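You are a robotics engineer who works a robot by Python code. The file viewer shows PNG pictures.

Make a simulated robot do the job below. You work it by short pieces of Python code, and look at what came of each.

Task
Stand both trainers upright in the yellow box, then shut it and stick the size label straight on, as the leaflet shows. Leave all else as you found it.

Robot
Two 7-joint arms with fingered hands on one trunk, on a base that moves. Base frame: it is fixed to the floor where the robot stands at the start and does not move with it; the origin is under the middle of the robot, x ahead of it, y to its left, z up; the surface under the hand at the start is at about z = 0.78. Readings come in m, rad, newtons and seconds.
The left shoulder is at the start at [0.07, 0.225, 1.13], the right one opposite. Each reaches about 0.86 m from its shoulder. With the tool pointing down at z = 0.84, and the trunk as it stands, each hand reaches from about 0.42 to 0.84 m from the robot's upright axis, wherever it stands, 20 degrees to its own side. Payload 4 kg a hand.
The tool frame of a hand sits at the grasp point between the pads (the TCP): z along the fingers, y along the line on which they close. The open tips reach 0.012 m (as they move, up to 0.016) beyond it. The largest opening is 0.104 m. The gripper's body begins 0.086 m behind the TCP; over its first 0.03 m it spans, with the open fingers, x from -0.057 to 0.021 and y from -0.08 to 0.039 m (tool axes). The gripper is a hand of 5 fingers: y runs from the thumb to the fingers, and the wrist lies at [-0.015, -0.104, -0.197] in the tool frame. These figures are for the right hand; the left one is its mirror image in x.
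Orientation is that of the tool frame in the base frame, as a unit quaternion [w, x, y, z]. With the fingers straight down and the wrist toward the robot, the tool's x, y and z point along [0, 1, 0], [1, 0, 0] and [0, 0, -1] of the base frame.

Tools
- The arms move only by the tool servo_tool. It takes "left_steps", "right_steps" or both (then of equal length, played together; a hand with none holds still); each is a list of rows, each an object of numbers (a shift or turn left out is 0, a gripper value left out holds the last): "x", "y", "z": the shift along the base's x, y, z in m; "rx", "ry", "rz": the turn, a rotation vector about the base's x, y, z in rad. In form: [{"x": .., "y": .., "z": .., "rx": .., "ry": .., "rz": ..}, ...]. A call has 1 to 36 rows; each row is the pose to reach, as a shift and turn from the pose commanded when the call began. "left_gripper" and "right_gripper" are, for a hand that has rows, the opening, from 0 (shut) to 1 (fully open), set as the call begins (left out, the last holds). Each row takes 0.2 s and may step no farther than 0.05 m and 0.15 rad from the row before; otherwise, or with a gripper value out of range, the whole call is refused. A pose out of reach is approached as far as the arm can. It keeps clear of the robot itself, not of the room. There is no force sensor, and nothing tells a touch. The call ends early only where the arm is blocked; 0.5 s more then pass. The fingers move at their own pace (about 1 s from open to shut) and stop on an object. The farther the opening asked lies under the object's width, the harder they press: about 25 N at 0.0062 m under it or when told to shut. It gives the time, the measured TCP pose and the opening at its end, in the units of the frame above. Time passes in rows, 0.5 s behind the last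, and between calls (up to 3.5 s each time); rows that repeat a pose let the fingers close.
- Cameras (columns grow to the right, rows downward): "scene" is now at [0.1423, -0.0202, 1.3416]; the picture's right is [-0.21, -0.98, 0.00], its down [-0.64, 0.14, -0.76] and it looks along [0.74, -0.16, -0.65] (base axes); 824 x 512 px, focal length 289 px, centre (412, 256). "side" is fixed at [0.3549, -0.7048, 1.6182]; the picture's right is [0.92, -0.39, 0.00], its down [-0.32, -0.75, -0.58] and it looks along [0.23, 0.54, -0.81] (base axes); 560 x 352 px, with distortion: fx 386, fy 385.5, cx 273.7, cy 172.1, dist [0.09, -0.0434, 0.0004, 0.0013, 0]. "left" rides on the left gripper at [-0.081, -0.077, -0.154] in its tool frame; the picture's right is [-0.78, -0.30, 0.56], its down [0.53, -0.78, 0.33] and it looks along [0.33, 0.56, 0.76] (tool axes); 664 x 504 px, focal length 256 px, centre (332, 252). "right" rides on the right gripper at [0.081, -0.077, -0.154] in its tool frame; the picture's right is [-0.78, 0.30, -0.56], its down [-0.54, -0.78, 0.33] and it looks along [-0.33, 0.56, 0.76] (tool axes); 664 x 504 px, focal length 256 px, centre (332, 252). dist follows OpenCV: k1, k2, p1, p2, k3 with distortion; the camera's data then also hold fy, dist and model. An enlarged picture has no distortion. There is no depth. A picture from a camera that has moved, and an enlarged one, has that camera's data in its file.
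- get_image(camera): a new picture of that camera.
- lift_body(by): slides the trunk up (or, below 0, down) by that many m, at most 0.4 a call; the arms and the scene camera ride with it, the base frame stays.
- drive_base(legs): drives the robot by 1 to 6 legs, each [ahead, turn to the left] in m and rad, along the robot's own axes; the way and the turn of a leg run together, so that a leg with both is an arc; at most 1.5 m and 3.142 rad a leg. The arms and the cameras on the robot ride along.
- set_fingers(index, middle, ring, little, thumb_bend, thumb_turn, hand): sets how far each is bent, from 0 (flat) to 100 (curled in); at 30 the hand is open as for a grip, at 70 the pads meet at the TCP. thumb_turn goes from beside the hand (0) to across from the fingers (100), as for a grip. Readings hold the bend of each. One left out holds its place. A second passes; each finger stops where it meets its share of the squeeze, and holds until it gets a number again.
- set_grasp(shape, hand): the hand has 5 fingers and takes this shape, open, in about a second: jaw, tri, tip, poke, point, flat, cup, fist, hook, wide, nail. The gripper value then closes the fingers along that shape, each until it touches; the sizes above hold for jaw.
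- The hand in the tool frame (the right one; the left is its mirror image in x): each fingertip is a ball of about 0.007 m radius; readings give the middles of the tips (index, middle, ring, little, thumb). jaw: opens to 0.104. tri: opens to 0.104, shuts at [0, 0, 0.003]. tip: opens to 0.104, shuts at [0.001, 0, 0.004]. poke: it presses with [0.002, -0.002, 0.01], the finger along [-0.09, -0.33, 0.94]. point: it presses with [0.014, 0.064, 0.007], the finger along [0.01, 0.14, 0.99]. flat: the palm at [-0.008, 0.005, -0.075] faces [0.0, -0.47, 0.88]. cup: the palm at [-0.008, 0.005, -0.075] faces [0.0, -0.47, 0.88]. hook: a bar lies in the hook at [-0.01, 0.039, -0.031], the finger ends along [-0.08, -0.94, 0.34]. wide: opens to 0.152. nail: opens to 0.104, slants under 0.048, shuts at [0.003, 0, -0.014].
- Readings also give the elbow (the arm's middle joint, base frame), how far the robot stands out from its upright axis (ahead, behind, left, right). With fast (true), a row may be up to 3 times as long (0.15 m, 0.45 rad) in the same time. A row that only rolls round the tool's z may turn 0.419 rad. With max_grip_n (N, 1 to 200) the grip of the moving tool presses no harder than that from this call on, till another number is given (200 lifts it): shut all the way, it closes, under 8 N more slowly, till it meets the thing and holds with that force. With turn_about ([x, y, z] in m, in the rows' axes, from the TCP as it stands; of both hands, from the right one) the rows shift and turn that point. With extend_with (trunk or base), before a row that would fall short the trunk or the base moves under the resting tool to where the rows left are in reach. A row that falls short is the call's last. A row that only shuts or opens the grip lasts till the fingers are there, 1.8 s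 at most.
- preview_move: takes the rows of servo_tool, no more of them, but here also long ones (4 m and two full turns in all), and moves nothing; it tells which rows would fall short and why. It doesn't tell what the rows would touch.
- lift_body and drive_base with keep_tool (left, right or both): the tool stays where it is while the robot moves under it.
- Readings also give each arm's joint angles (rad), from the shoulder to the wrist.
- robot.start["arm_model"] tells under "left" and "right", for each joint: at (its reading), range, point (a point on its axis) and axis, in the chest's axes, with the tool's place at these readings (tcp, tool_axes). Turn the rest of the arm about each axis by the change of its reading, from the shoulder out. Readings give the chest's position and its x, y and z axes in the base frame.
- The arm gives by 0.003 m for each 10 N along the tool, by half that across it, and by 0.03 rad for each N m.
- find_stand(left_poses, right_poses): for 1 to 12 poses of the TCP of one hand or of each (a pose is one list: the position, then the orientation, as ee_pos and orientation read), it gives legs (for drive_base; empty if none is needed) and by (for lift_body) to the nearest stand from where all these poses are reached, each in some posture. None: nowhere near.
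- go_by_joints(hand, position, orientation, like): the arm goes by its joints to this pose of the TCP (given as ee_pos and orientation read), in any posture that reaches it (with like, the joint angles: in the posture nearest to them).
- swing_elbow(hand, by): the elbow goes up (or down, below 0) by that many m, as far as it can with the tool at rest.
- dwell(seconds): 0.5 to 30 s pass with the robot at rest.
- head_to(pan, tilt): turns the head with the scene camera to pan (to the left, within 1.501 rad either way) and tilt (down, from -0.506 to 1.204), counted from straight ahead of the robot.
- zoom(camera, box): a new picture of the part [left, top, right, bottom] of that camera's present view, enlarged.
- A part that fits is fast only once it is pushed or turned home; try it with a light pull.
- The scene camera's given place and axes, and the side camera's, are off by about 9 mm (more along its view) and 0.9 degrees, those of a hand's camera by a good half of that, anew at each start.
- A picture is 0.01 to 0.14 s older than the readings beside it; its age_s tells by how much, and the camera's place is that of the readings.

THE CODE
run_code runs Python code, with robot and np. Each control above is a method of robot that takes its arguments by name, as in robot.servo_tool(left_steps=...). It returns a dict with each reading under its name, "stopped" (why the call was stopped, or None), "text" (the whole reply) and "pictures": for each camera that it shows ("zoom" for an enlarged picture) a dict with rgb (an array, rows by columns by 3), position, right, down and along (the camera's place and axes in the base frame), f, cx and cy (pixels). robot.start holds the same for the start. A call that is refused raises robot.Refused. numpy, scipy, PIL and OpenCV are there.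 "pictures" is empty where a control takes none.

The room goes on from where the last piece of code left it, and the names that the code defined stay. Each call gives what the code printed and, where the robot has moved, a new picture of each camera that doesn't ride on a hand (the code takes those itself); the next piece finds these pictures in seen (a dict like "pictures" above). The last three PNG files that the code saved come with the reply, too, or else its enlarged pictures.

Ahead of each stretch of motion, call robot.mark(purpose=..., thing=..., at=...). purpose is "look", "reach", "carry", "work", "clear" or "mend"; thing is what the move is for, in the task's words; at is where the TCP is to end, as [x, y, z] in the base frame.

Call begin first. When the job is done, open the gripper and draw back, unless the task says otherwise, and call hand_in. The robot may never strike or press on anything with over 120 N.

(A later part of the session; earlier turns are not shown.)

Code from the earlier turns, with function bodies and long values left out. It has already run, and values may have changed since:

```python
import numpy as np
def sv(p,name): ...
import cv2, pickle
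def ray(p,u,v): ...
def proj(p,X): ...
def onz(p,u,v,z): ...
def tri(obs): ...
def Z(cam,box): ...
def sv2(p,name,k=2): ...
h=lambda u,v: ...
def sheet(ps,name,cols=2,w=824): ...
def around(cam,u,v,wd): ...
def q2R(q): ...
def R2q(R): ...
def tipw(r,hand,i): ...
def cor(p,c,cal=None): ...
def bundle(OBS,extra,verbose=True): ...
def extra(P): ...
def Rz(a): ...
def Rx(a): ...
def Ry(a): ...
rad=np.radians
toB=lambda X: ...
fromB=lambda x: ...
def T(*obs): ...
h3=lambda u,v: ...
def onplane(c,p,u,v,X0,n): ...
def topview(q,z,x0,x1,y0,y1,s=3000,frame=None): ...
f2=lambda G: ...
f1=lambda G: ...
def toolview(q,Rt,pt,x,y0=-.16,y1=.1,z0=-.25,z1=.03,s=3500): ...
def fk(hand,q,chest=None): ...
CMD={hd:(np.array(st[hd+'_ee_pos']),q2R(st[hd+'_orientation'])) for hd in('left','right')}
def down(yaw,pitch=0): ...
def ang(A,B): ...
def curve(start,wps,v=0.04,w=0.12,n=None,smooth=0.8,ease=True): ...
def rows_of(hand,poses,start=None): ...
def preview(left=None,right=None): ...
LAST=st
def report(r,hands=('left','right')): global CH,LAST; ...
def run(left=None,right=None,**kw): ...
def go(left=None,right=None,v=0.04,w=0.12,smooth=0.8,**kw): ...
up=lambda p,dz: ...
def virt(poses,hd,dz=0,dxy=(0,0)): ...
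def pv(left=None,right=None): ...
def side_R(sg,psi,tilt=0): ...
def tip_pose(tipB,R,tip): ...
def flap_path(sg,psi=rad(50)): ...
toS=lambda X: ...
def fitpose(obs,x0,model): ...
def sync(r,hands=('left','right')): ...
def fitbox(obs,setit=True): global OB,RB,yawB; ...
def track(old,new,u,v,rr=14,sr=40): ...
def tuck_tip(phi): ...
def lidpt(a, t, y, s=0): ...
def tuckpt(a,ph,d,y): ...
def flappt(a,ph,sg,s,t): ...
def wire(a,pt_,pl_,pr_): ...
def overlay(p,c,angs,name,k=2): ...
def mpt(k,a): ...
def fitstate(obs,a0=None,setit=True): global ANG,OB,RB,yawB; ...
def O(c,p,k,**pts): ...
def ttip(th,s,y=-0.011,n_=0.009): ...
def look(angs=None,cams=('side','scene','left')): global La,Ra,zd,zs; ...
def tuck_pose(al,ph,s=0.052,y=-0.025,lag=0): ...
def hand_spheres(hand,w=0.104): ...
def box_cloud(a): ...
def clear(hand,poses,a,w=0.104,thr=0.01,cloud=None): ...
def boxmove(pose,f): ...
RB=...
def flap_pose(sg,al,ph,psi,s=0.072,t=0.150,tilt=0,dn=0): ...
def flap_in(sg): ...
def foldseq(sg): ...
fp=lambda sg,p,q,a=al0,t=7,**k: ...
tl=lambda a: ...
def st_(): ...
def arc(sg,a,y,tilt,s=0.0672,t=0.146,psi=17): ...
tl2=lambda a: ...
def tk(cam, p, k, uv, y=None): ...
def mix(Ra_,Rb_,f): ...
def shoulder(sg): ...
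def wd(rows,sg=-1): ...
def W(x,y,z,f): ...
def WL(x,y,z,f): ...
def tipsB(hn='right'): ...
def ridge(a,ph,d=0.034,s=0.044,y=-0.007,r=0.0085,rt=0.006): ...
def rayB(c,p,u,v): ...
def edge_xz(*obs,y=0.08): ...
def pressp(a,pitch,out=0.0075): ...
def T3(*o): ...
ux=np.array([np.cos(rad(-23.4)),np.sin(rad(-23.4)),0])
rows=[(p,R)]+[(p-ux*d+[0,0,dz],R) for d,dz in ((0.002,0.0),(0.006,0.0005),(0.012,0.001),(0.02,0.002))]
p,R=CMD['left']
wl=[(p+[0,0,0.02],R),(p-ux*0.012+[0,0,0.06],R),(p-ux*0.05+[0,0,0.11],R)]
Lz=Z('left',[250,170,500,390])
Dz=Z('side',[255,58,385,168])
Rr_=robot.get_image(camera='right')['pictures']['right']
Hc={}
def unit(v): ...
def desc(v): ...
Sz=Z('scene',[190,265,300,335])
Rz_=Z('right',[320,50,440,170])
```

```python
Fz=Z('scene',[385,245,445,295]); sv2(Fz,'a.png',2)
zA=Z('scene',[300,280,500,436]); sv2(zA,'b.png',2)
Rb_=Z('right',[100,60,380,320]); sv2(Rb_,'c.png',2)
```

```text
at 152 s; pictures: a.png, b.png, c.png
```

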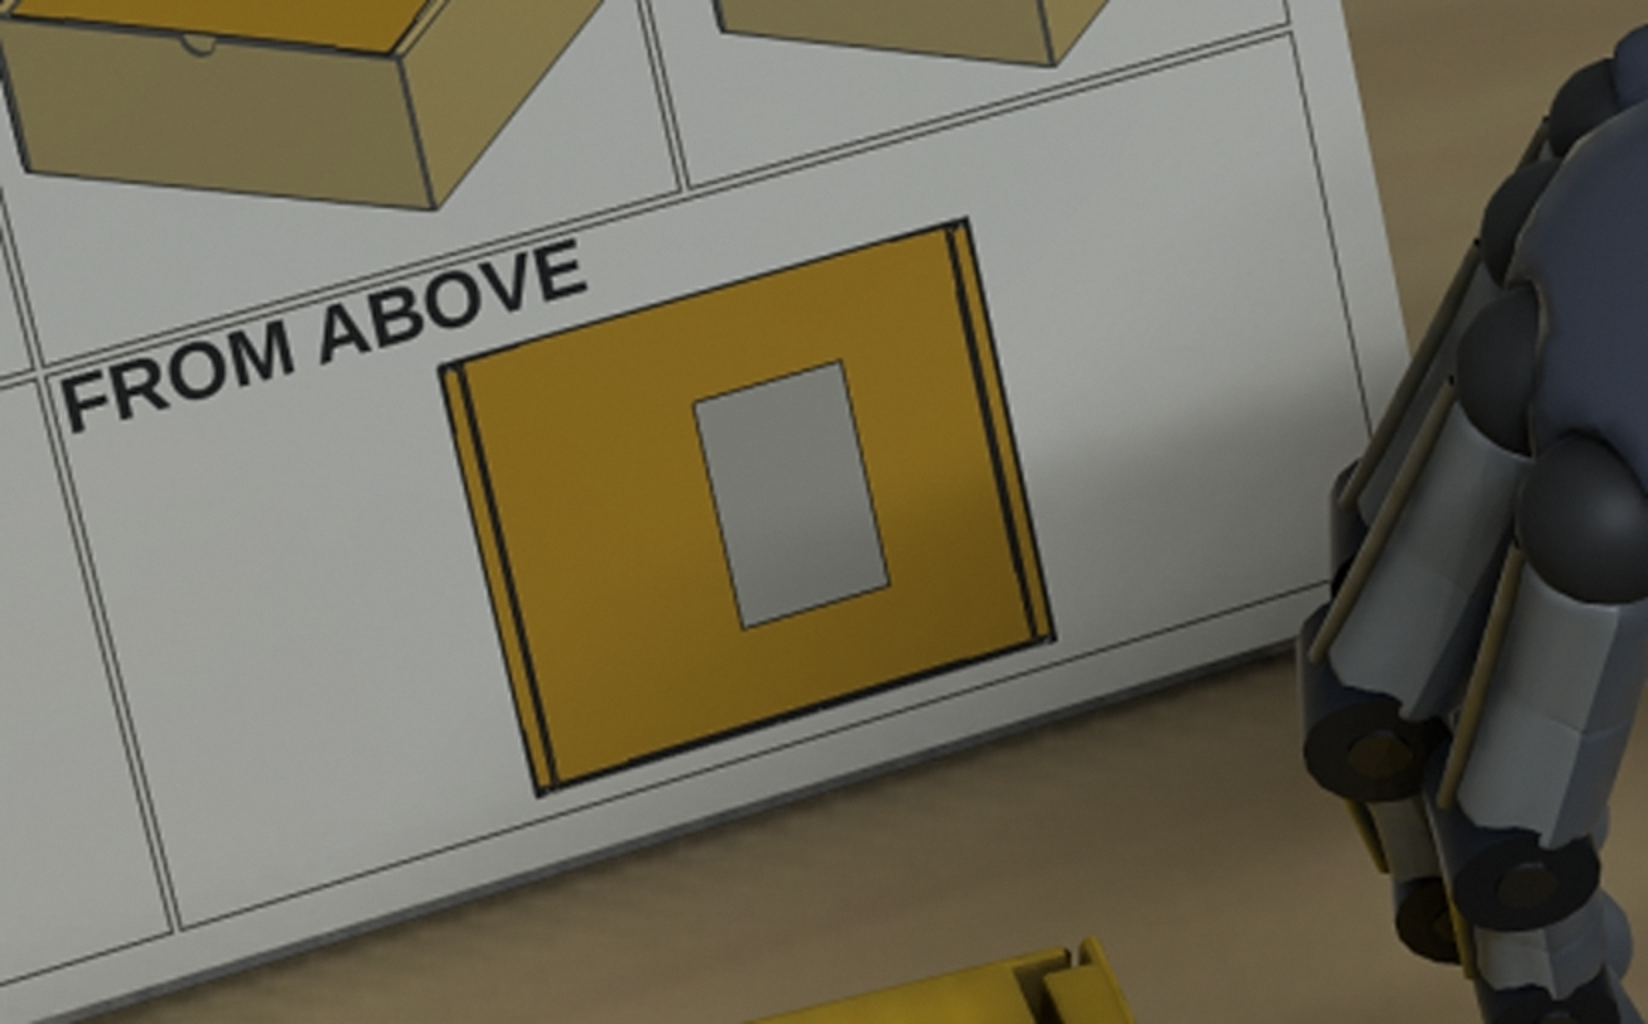

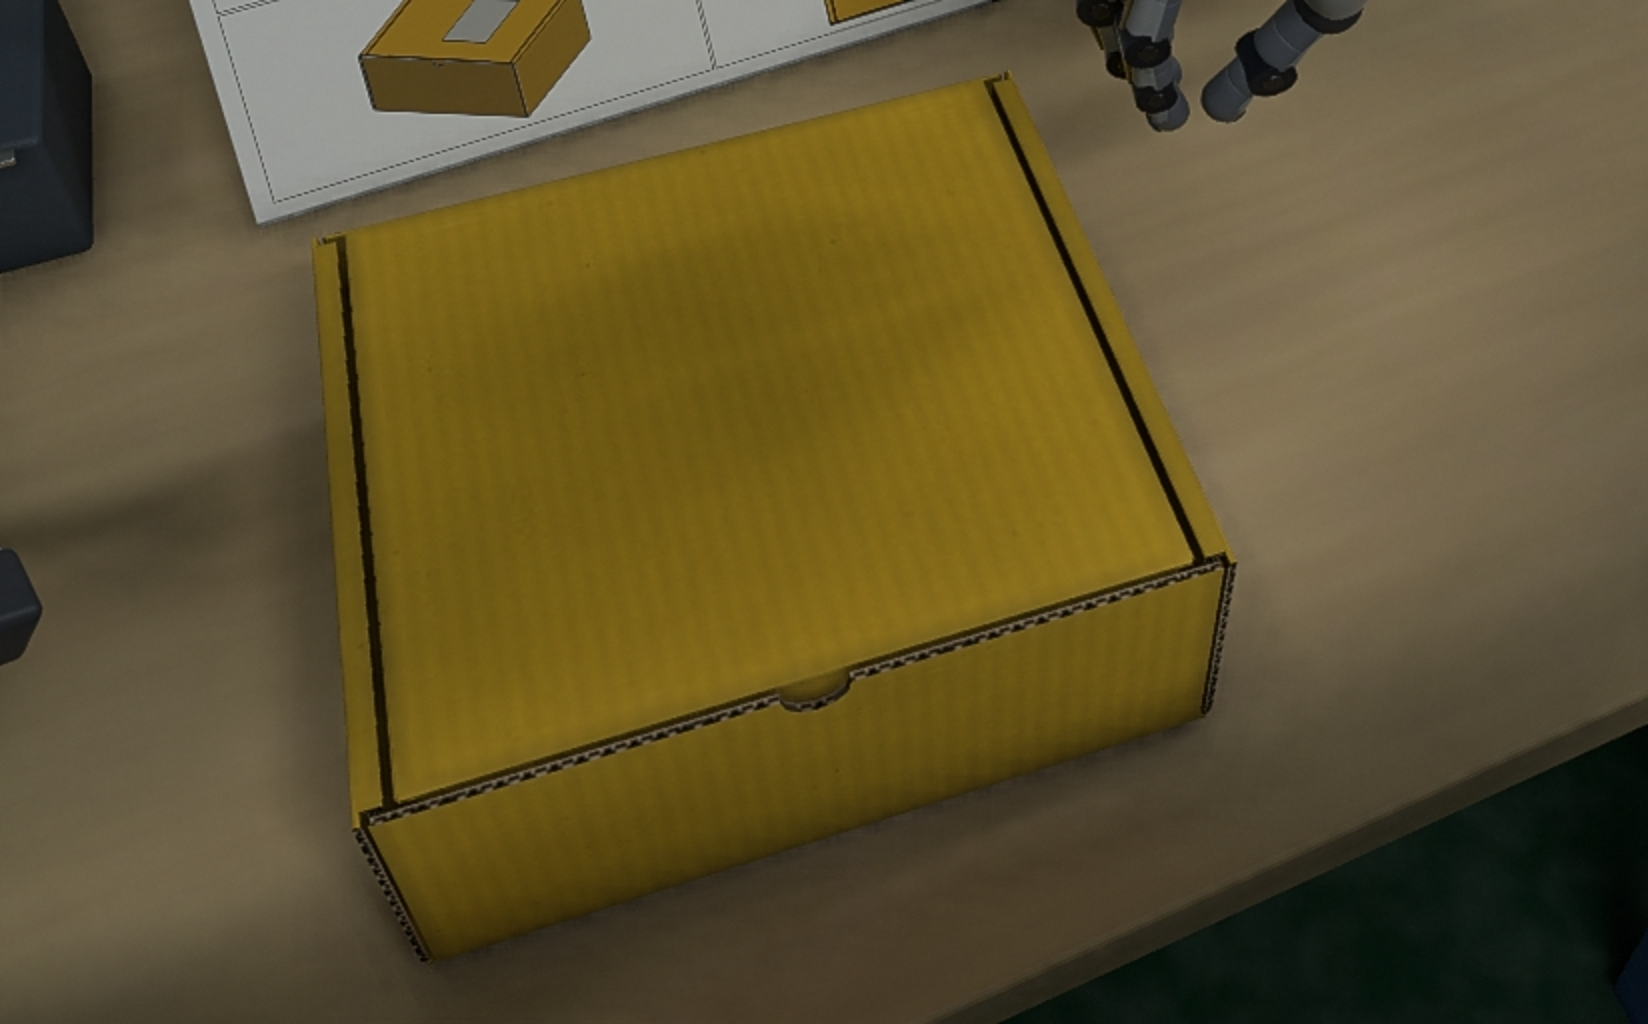

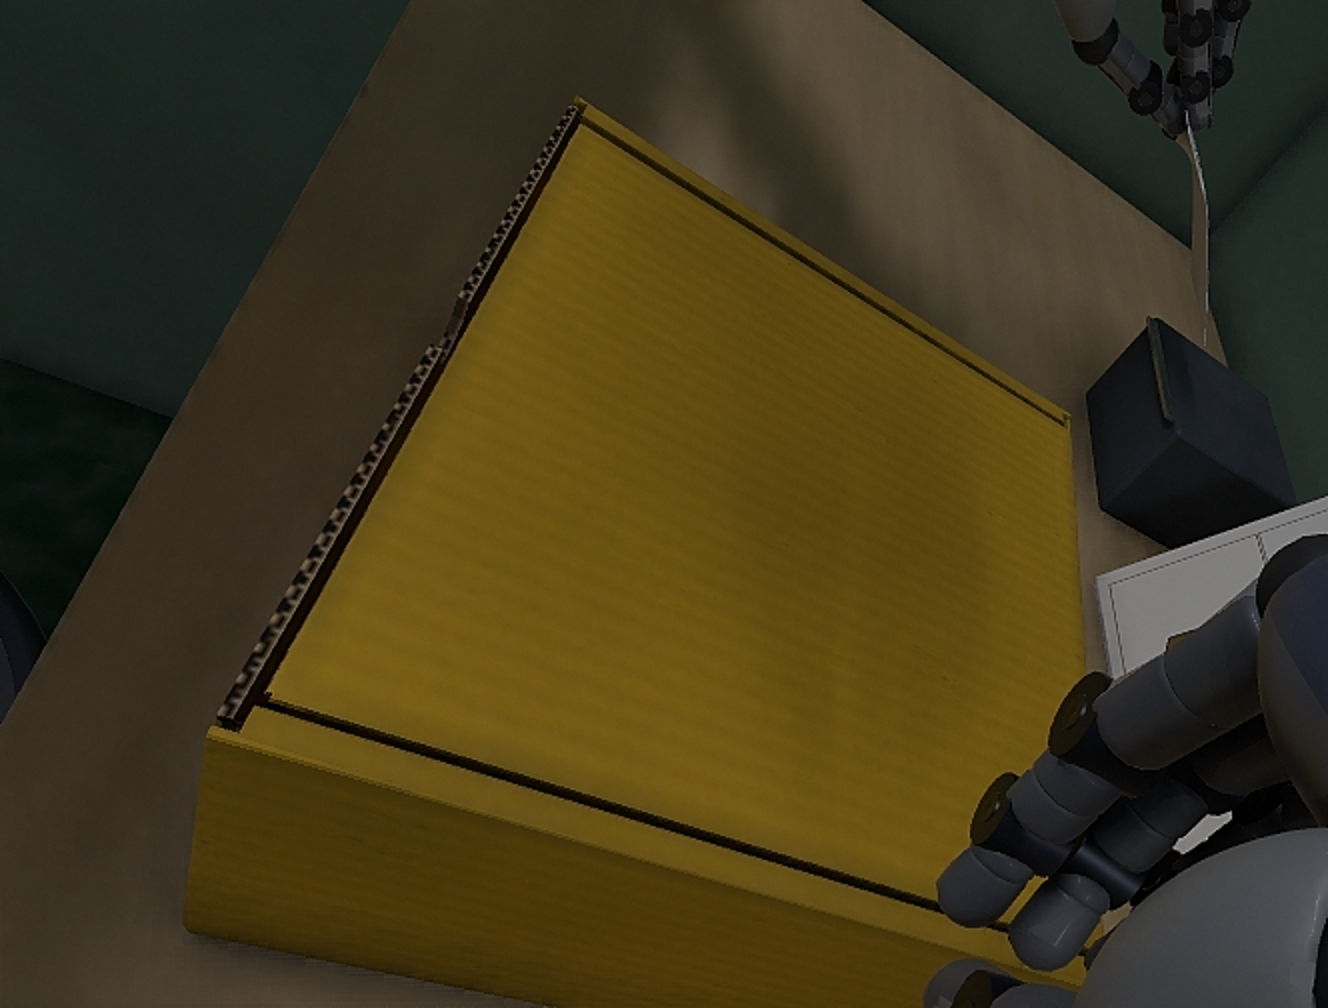

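```python
Cb={}
for nm,s_,r_,d_ in (('FL',(352,828),(577,97),None),('FR',(1237,563),(208,729),None),('BL',(313,240),(1071,415),None)):
    X,res=T3(('scene',zA,2,s_),('right',Rb_,2,r_)); Cb[nm]=X; print(nm,toB(X),res)
q=cor(zA,'scene')
for nm,s_ in (('FL',(352,828)),('FR',(1237,563)),('BL',(313,240)),('BR',(1011,73))):
    print(nm,toB(onz(q,*h(*s_),0.886)))
src=np.float32([(439,368),(967,217),(1055,640),(538,798)]); dst=np.float32([(0.5,0.5),(0.5,-0.5),(-0.5,-0.5),(-0.5,0.5)])
Hm=cv2.getPerspectiveTransform(src,dst)
lab=cv2.perspectiveTransform(np.float32([[(693,403),(841,359),(889,584),(744,630)]]),Hm)[0]*[0.217,0.268]
print(lab,lab.mean(0))
```

```text
FL [-0.1074  0.1341  0.8868] [0.6 0.6]
FR [-0.1078 -0.1341  0.8882] [0. 0.]
BL [0.1074 0.1338 0.8875] [0.1 0.1]
FL [-0.1065  0.1344  0.886 ]
FR [-0.1067 -0.1348  0.886 ]
BL [0.1085 0.134  0.886 ]
BR [ 0.1087 -0.1348  0.886 ]
[[ 0.0577  0.0179]
 [ 0.0582 -0.058 ]
 [-0.0567 -0.0579]
 [-0.0578  0.0174]] [ 0.0003 -0.0201]
at 152 s; pictures: none, as the robot has not moved
```

```python
p,R=CMD['left']
pm_,Rm_=np.array(LAST['left_ee_pos']),q2R(LAST['left_orientation'])
far=(Hc['TL']+Hc['TR'])/2
farT=R.T@(far-p); print(farT)
R2=Rz(rad(0.5))@R
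def labpose(fB,R_=None):
    R_=R2 if R_ is None else R_
    return (fromB(fB)-R_@farT,R_)
pre=labpose([0.0575,-0.020,0.8865+0.010]); print(toB(pre[0]))
wl=[(fromB([0.06,0.265,0.985]),R),(fromB([-0.005,0.12,0.992]),R2),(pre[0]+RB@np.array([0,0.02,0.012]),R2),pre]
print(pv(wl,None)['text'][:60])
robot.mark(purpose='carry',thing='size label',at=[float(v) for v in fromB([-0.047,-0.022,0.91])])
r=go(left=wl,v=0.03,w=0.1)
Lz=Z('left',[250,200,500,420]); Dz=Z('side',[175,165,295,275]); Rr_=Z('right',[140,100,380,300])
sv2(Lz,'a.png',2); sv2(Dz,'c.png',3); sv2(Rr_,'b.png',2)
```

```text
[ 0.0006 -0.0318  0.1036]
[-0.0215 -0.0239  0.9705]
    every row is in reach
every row is in reach
left fingertips at the last pose, as n
t 155.8 stopped None chest [0.0008, -0.0014, 1.2322]
left [ 0.4098 -0.3012  0.9711] box [-0.0219 -0.0246  0.9711] err mm [-0.6 -0.4  0.6] ang 0.006 w 0.0 q [0.325, 0.051, -1.215, 1.71, -1.398, -1.344, 1.41] elb [0.2688, 0.1055, 0.9202]
at 156 s; pictures: scene, side, a.png, c.png, b.png
```

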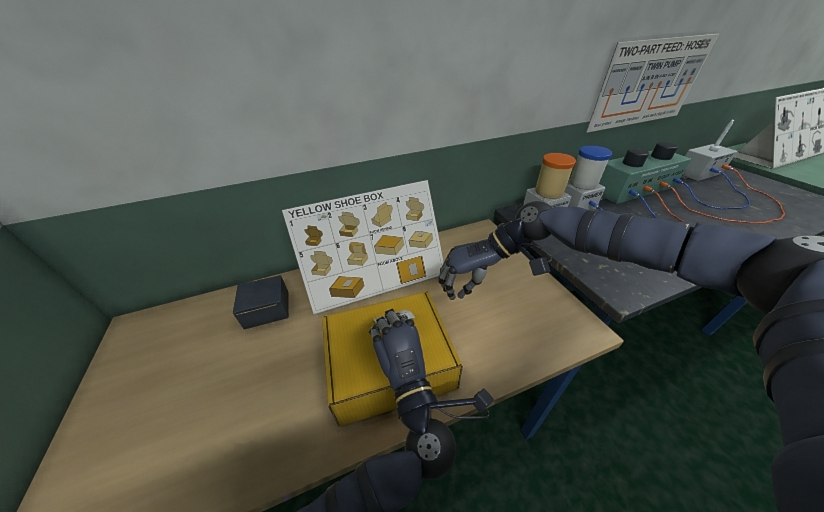

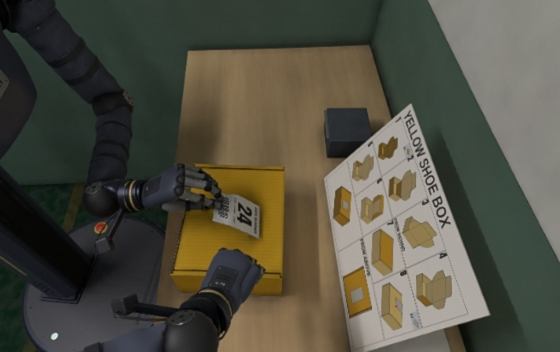

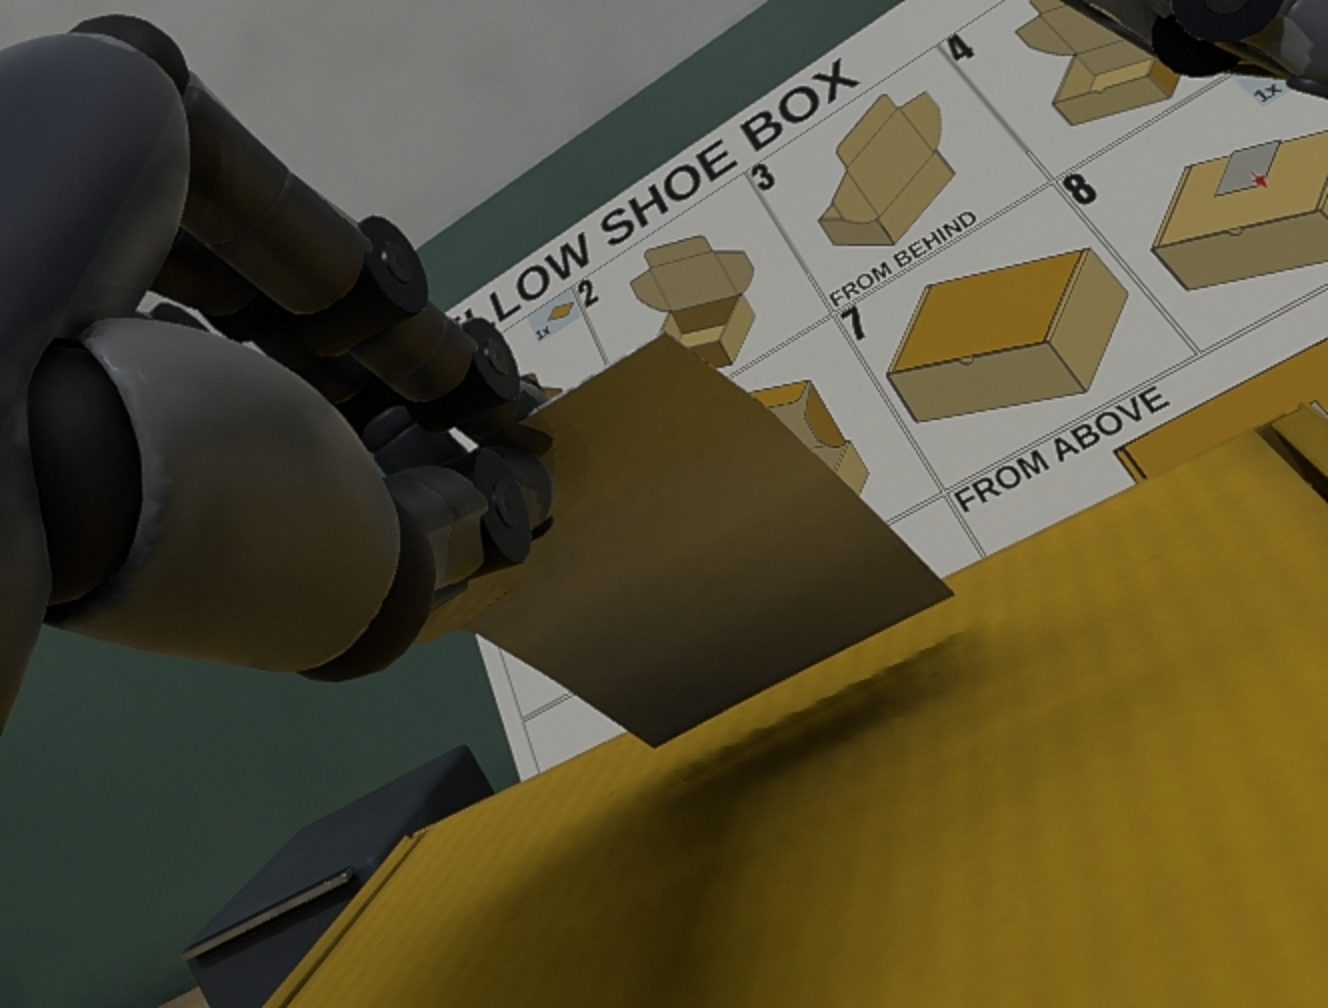

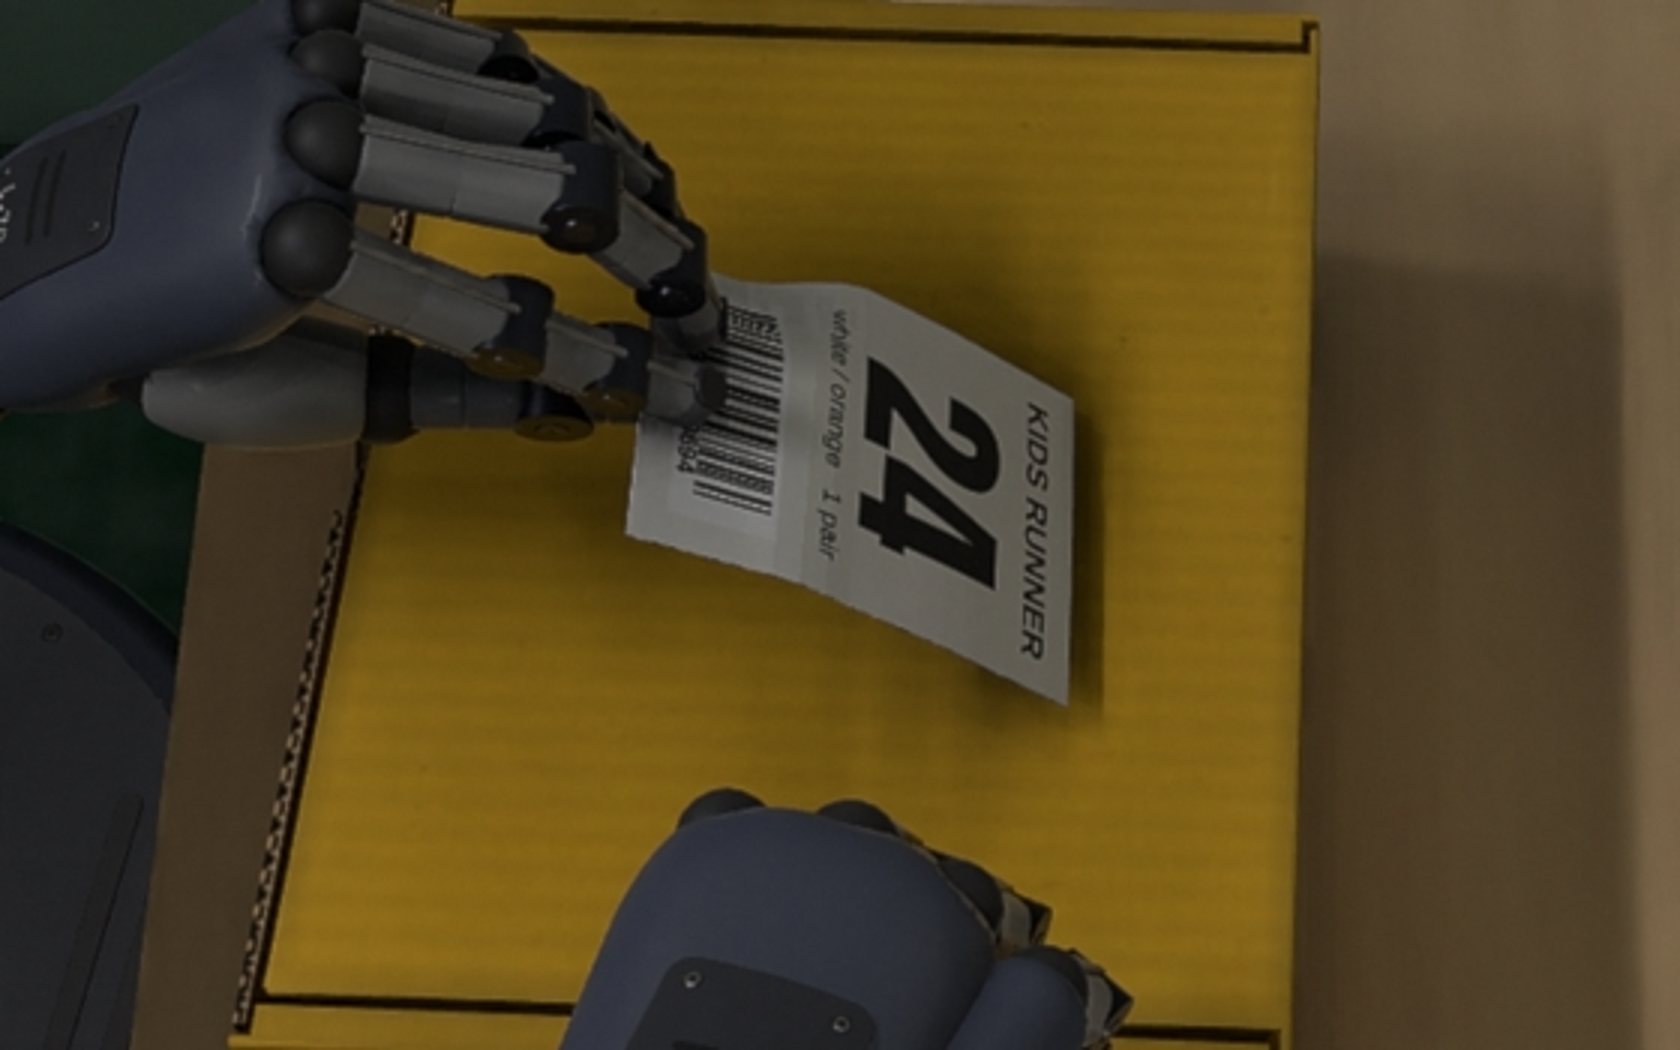

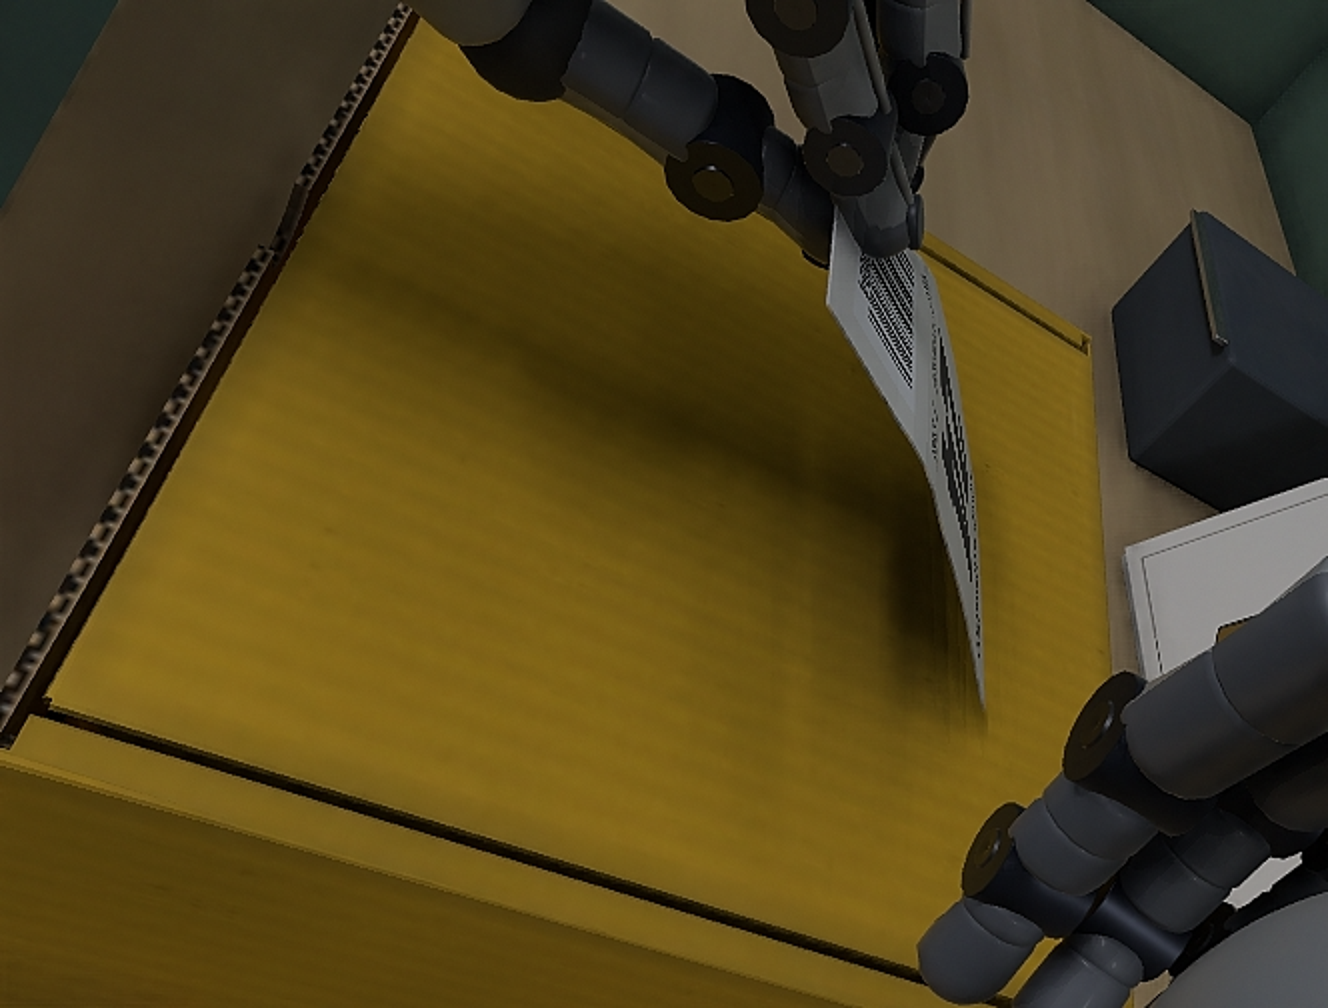

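```python
H2={}
for nm,o in (('BR',[('left',Lz,2,(664,334)),('side',Dz,3,(626,534)),('right',Rr_,2,(827,302))]),
             ('TR',[('left',Lz,2,(954,594)),('side',Dz,3,(1068,706)),('right',Rr_,2,(985,714))]),
             ('TL',[('left',Lz,2,(654,748)),('side',Dz,3,(1074,400))]),
             ('boxBL',[('left',Lz,2,(408,833)),('side',Dz,3,(1319,17)),('right',Rr_,2,(1090,336))])):
    X,res=T3(*o); H2[nm]=X; print(nm,toB(X),res)
print('far edge',desc(H2['TL']-H2['TR'])); print('right',desc(H2['TR']-H2['BR']))
X,res=T3(('left',Lz,2,(954,594)),('side',Dz,3,(1068,706))); print(toB(X),desc(H2['TL']-X))
for i in range(5): print(toB(tipw(LAST,'left',i)))
```

```text
BR [-0.0252 -0.0589  0.9712] [0.5 0.7 1. ]
TR [ 0.0599 -0.0563  0.895 ] [0.4 0.2 0.3]
TL [0.0562 0.0197 0.8935] [0.2 0.2]
boxBL [0.1083 0.134  0.8864] [1.8 0.6 1.6]
far edge len 0.0761 yaw 92.8 elev -1.2
right len 0.1142 yaw 1.7 elev -41.8
[ 0.0597 -0.0564  0.8948] len 0.0762 yaw 92.7 elev -1.0
[-0.0172 -0.0301  0.9708]
[-0.0177 -0.0134  0.9721]
[-0.0247  0.0023  0.9693]
[-0.0338  0.0172  0.9789]
[-0.0231 -0.0242  0.9628]
at 156 s; pictures: none, as the robot has not moved
```

```python
p,R=CMD['left']
far=(H2['TL']+H2['TR'])/2; farT=R.T@(far-p)
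R2=RB@Rx(rad(1.1))@Rz(rad(-2.7))@RB.T@R
pre=labpose([0.0577,-0.0201,0.8865+0.003]); print(toB(pre[0]))
r=go(left=[pre],v=0.004,w=0.02)
Lz=Z('left',[250,200,500,420]); Dz=Z('side',[175,165,295,275]); Rr_=Z('right',[140,100,380,300])
sv2(Lz,'a.png',2); sv2(Dz,'c.png',3); sv2(Rr_,'b.png',2)
```

```text
[-0.0221 -0.0234  0.9657]
t 157.8 stopped None chest [0.0008, -0.0016, 1.2322]
left [ 0.4094 -0.3006  0.9641] box [-0.0225 -0.0242  0.9641] err mm [-0.8 -0.5 -1.6] ang 0.004 w 0.0 q [0.325, 0.079, -1.222, 1.724, -1.382, -1.307, 1.412] elb [0.2694, 0.1111, 0.9201]
at 158 s; pictures: scene, side, a.png, c.png, b.png
```

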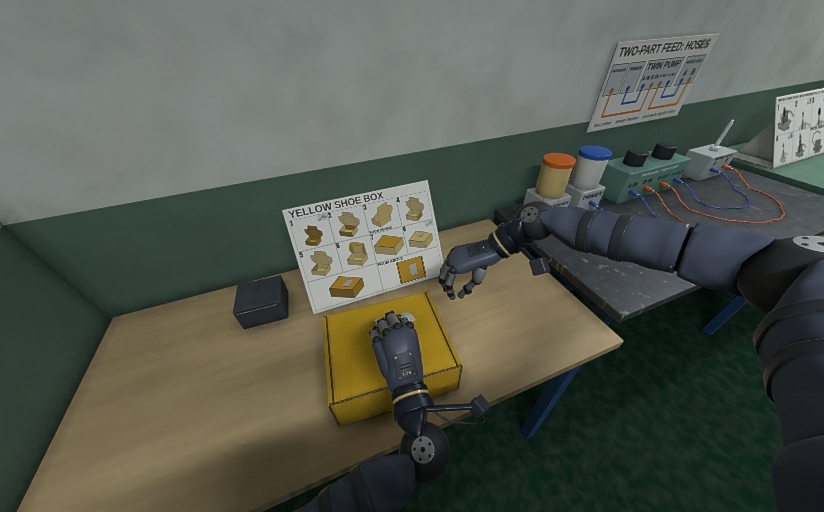

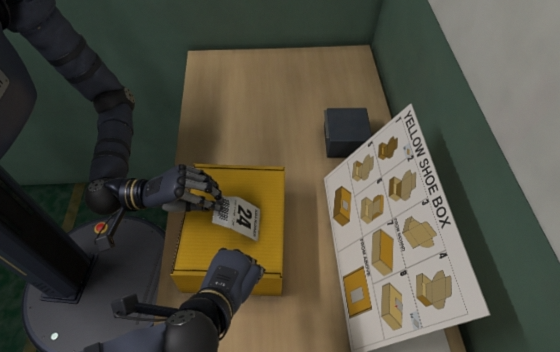

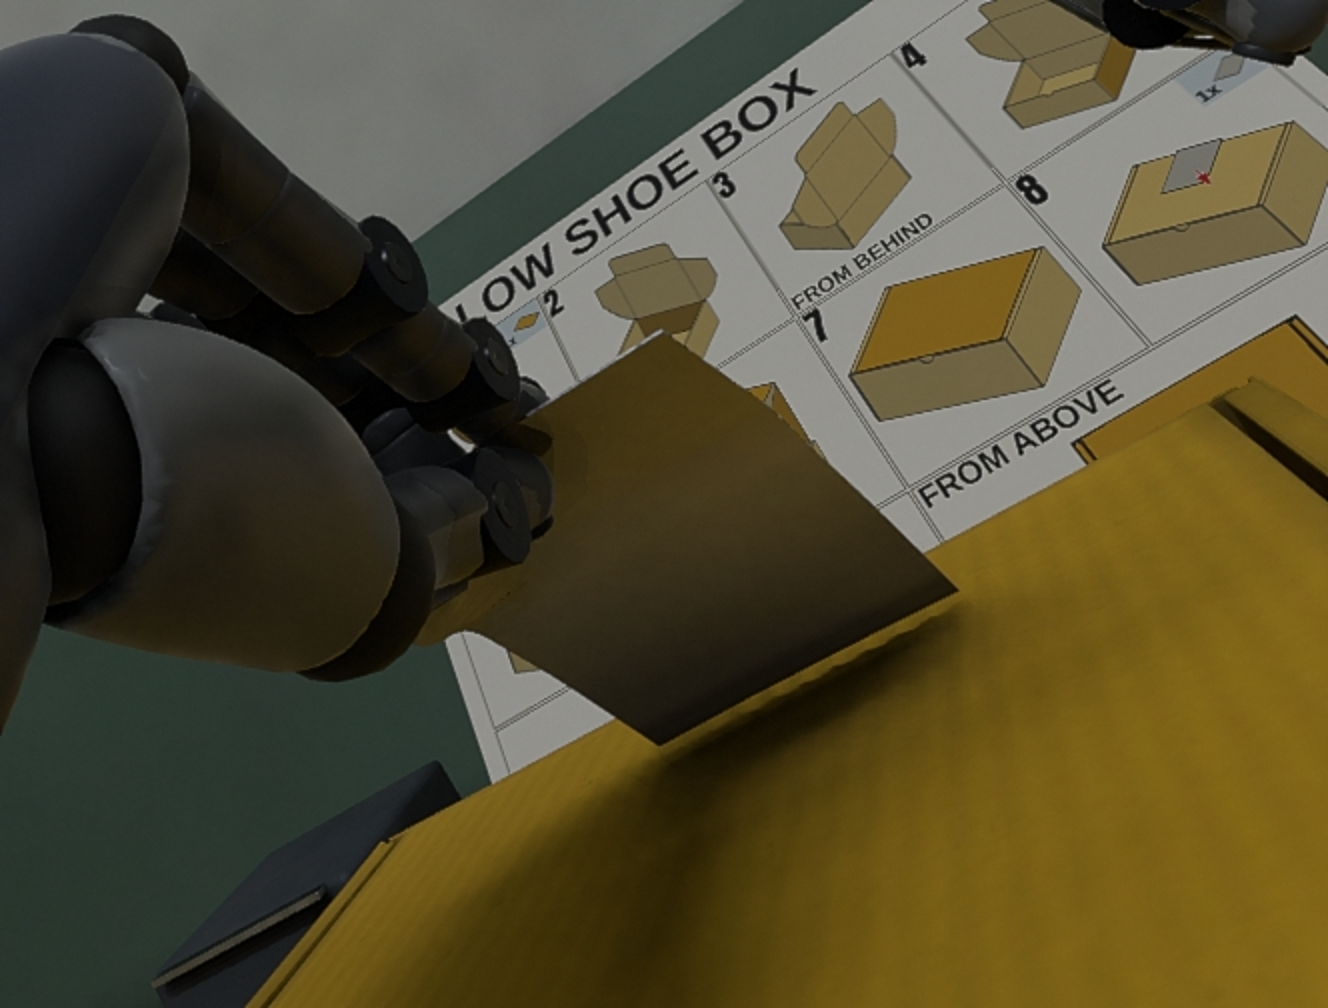

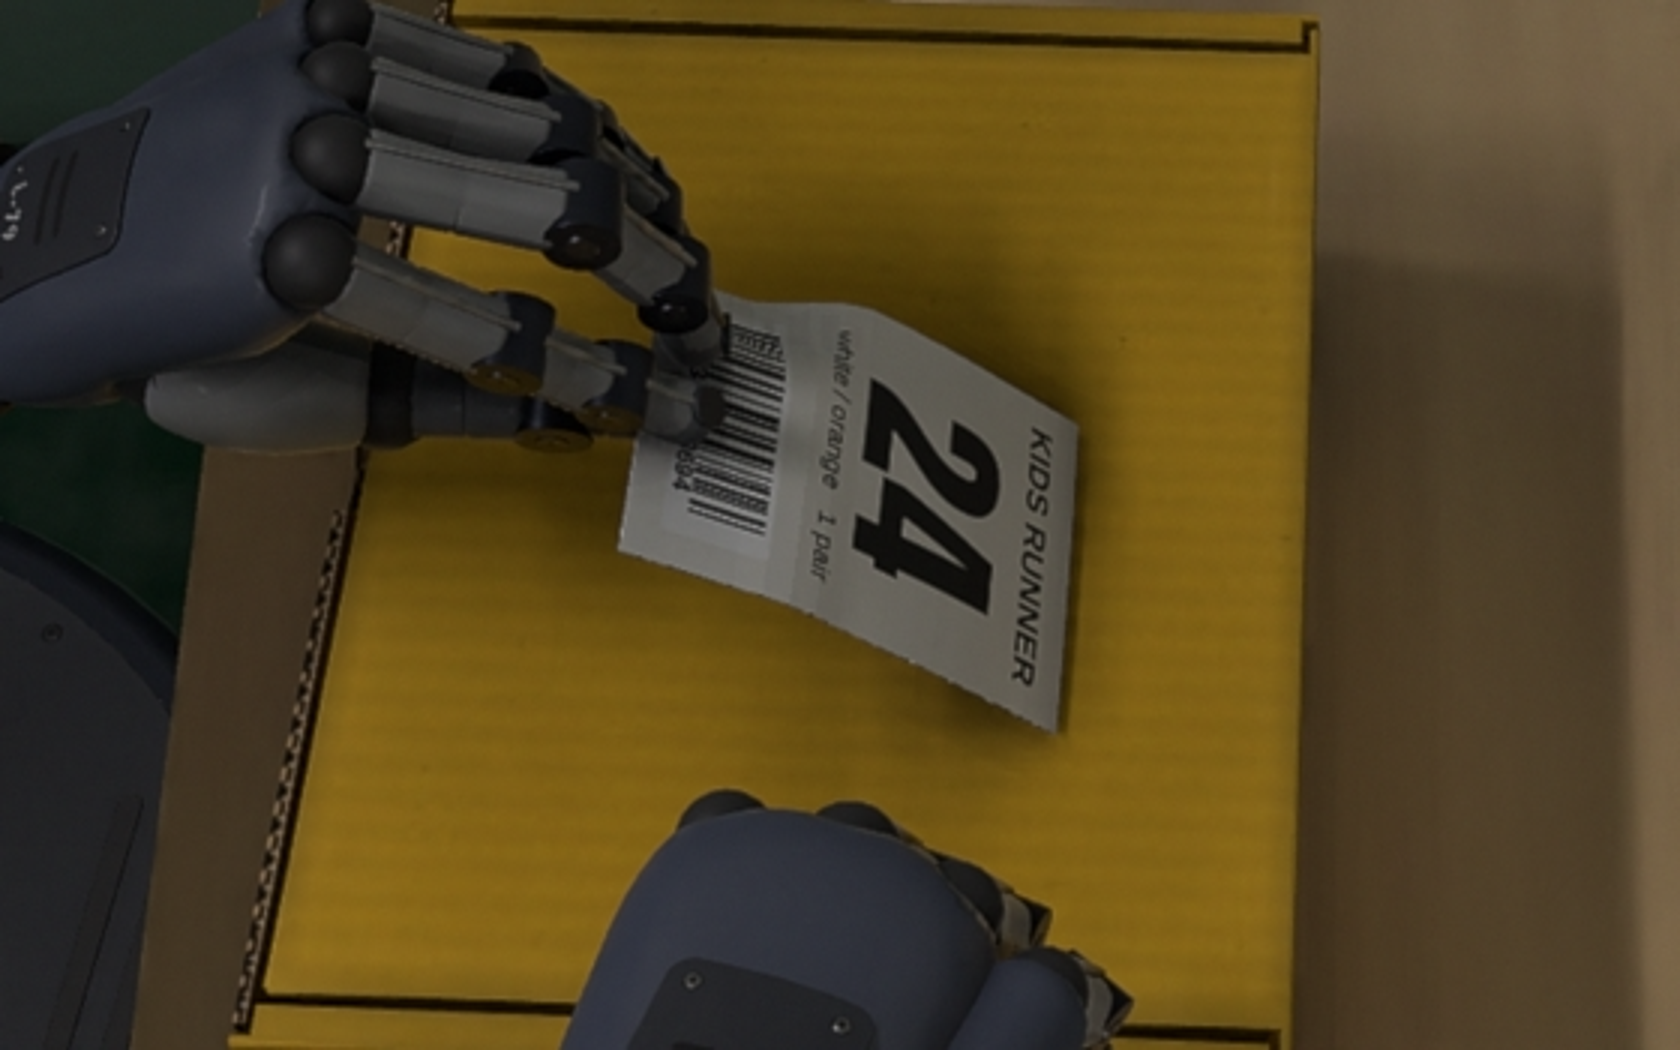

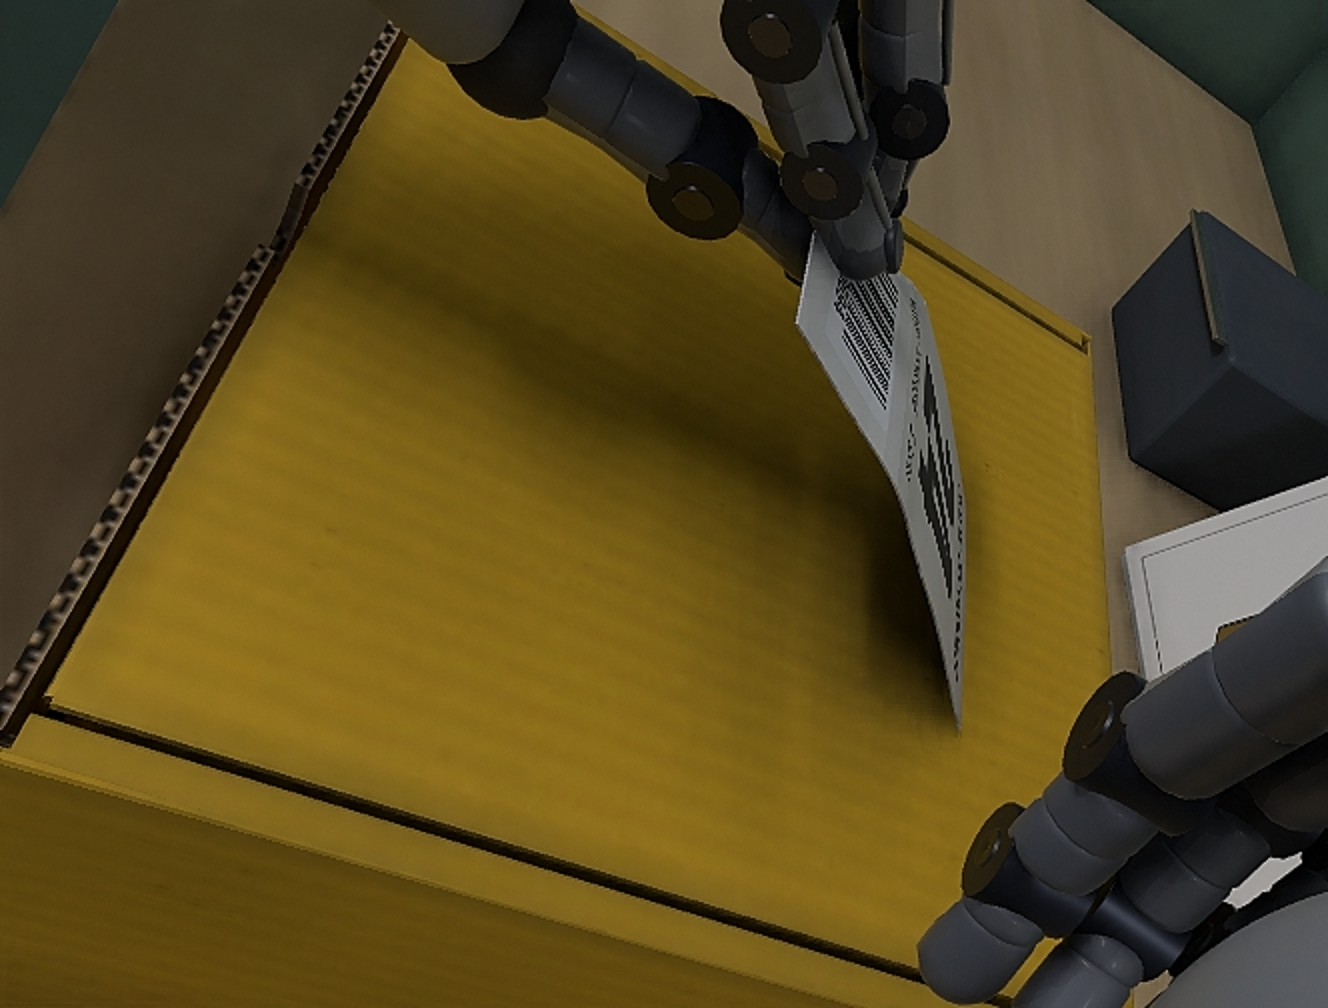

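```python
H2={}
for nm,o in (('BR',[('left',Lz,2,(662,332)),('side',Dz,3,(618,549)),('right',Rr_,2,(796,321))]),
             ('TR',[('left',Lz,2,(959,591)),('side',Dz,3,(1056,733)),('right',Rr_,2,(960,729))]),
             ('TL',[('left',Lz,2,(660,745)),('side',Dz,3,(1079,425)),('right',Rr_,2,(966,497))])):
    X,res=T3(*o); H2[nm]=X; print(nm,toB(X),res)
print('far edge',desc(H2['TL']-H2['TR'])); print('right',desc(H2['TR']-H2['BR']))
print(toB(CMD['left'][0]))
```

```text
BR [-0.0275 -0.0594  0.965 ] [0.8 0.4 1.1]
TR [ 0.057  -0.0598  0.8888] [1.3 0.2 1.2]
TL [0.0566 0.0163 0.8894] [2.  0.9 2.6]
far edge len 0.0761 yaw 90.3 elev 0.4
right len 0.1138 yaw -0.2 elev -42.0
[-0.0221 -0.0234  0.9657]
at 158 s; pictures: none, as the robot has not moved
```

```python
p,R=CMD['left']; b0_=toB(p)
hh0=0.0575+0.0025
def lay(hh,L=0.0768):
    xh=0.0578-np.sqrt(L**2-hh**2)
    return (fromB([b0_[0]+(xh-0.0045),b0_[1]+0.0013,b0_[2]+(hh-hh0)]),R)
first=(fromB(b0_+[0.001,0.0013,-0.0022]),R)
rows=[first]+[lay(x) for x in (0.055,0.051,0.046,0.040,0.033,0.026,0.019,0.013,0.010,0.009)]
for q_ in rows: print(toB(q_[0]))
r=run(left=rows)
Lz=Z('left',[250,200,500,420]); Dz=Z('side',[175,165,295,275]); Rr_=Z('right',[140,100,380,300])
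sv2(Lz,'a.png',2); sv2(Dz,'c.png',3); sv2(Rr_,'b.png',2)
```

```text
[-0.0211 -0.0221  0.9635]
[-0.0224 -0.0221  0.9607]
[-0.0262 -0.0221  0.9567]
[-0.0303 -0.0221  0.9517]
[-0.0343 -0.0221  0.9457]
[-0.0381 -0.0221  0.9387]
[-0.041  -0.0221  0.9317]
[-0.0432 -0.0221  0.9247]
[-0.0444 -0.0221  0.9187]
[-0.0449 -0.0221  0.9157]
[-0.045  -0.0221  0.9147]
t 160.3 stopped None chest [0.0008, -0.0014, 1.232]
left [ 0.3909 -0.2879  0.9151] box [-0.0447 -0.0206  0.9151] err mm [1.  1.2 0.4] ang 0.006 w 0.0 q [0.276, 0.094, -1.288, 1.625, -1.466, -1.354, 1.552] elb [0.2591, 0.1249, 0.9169]
at 160 s; pictures: scene, side, a.png, c.png, b.png
```

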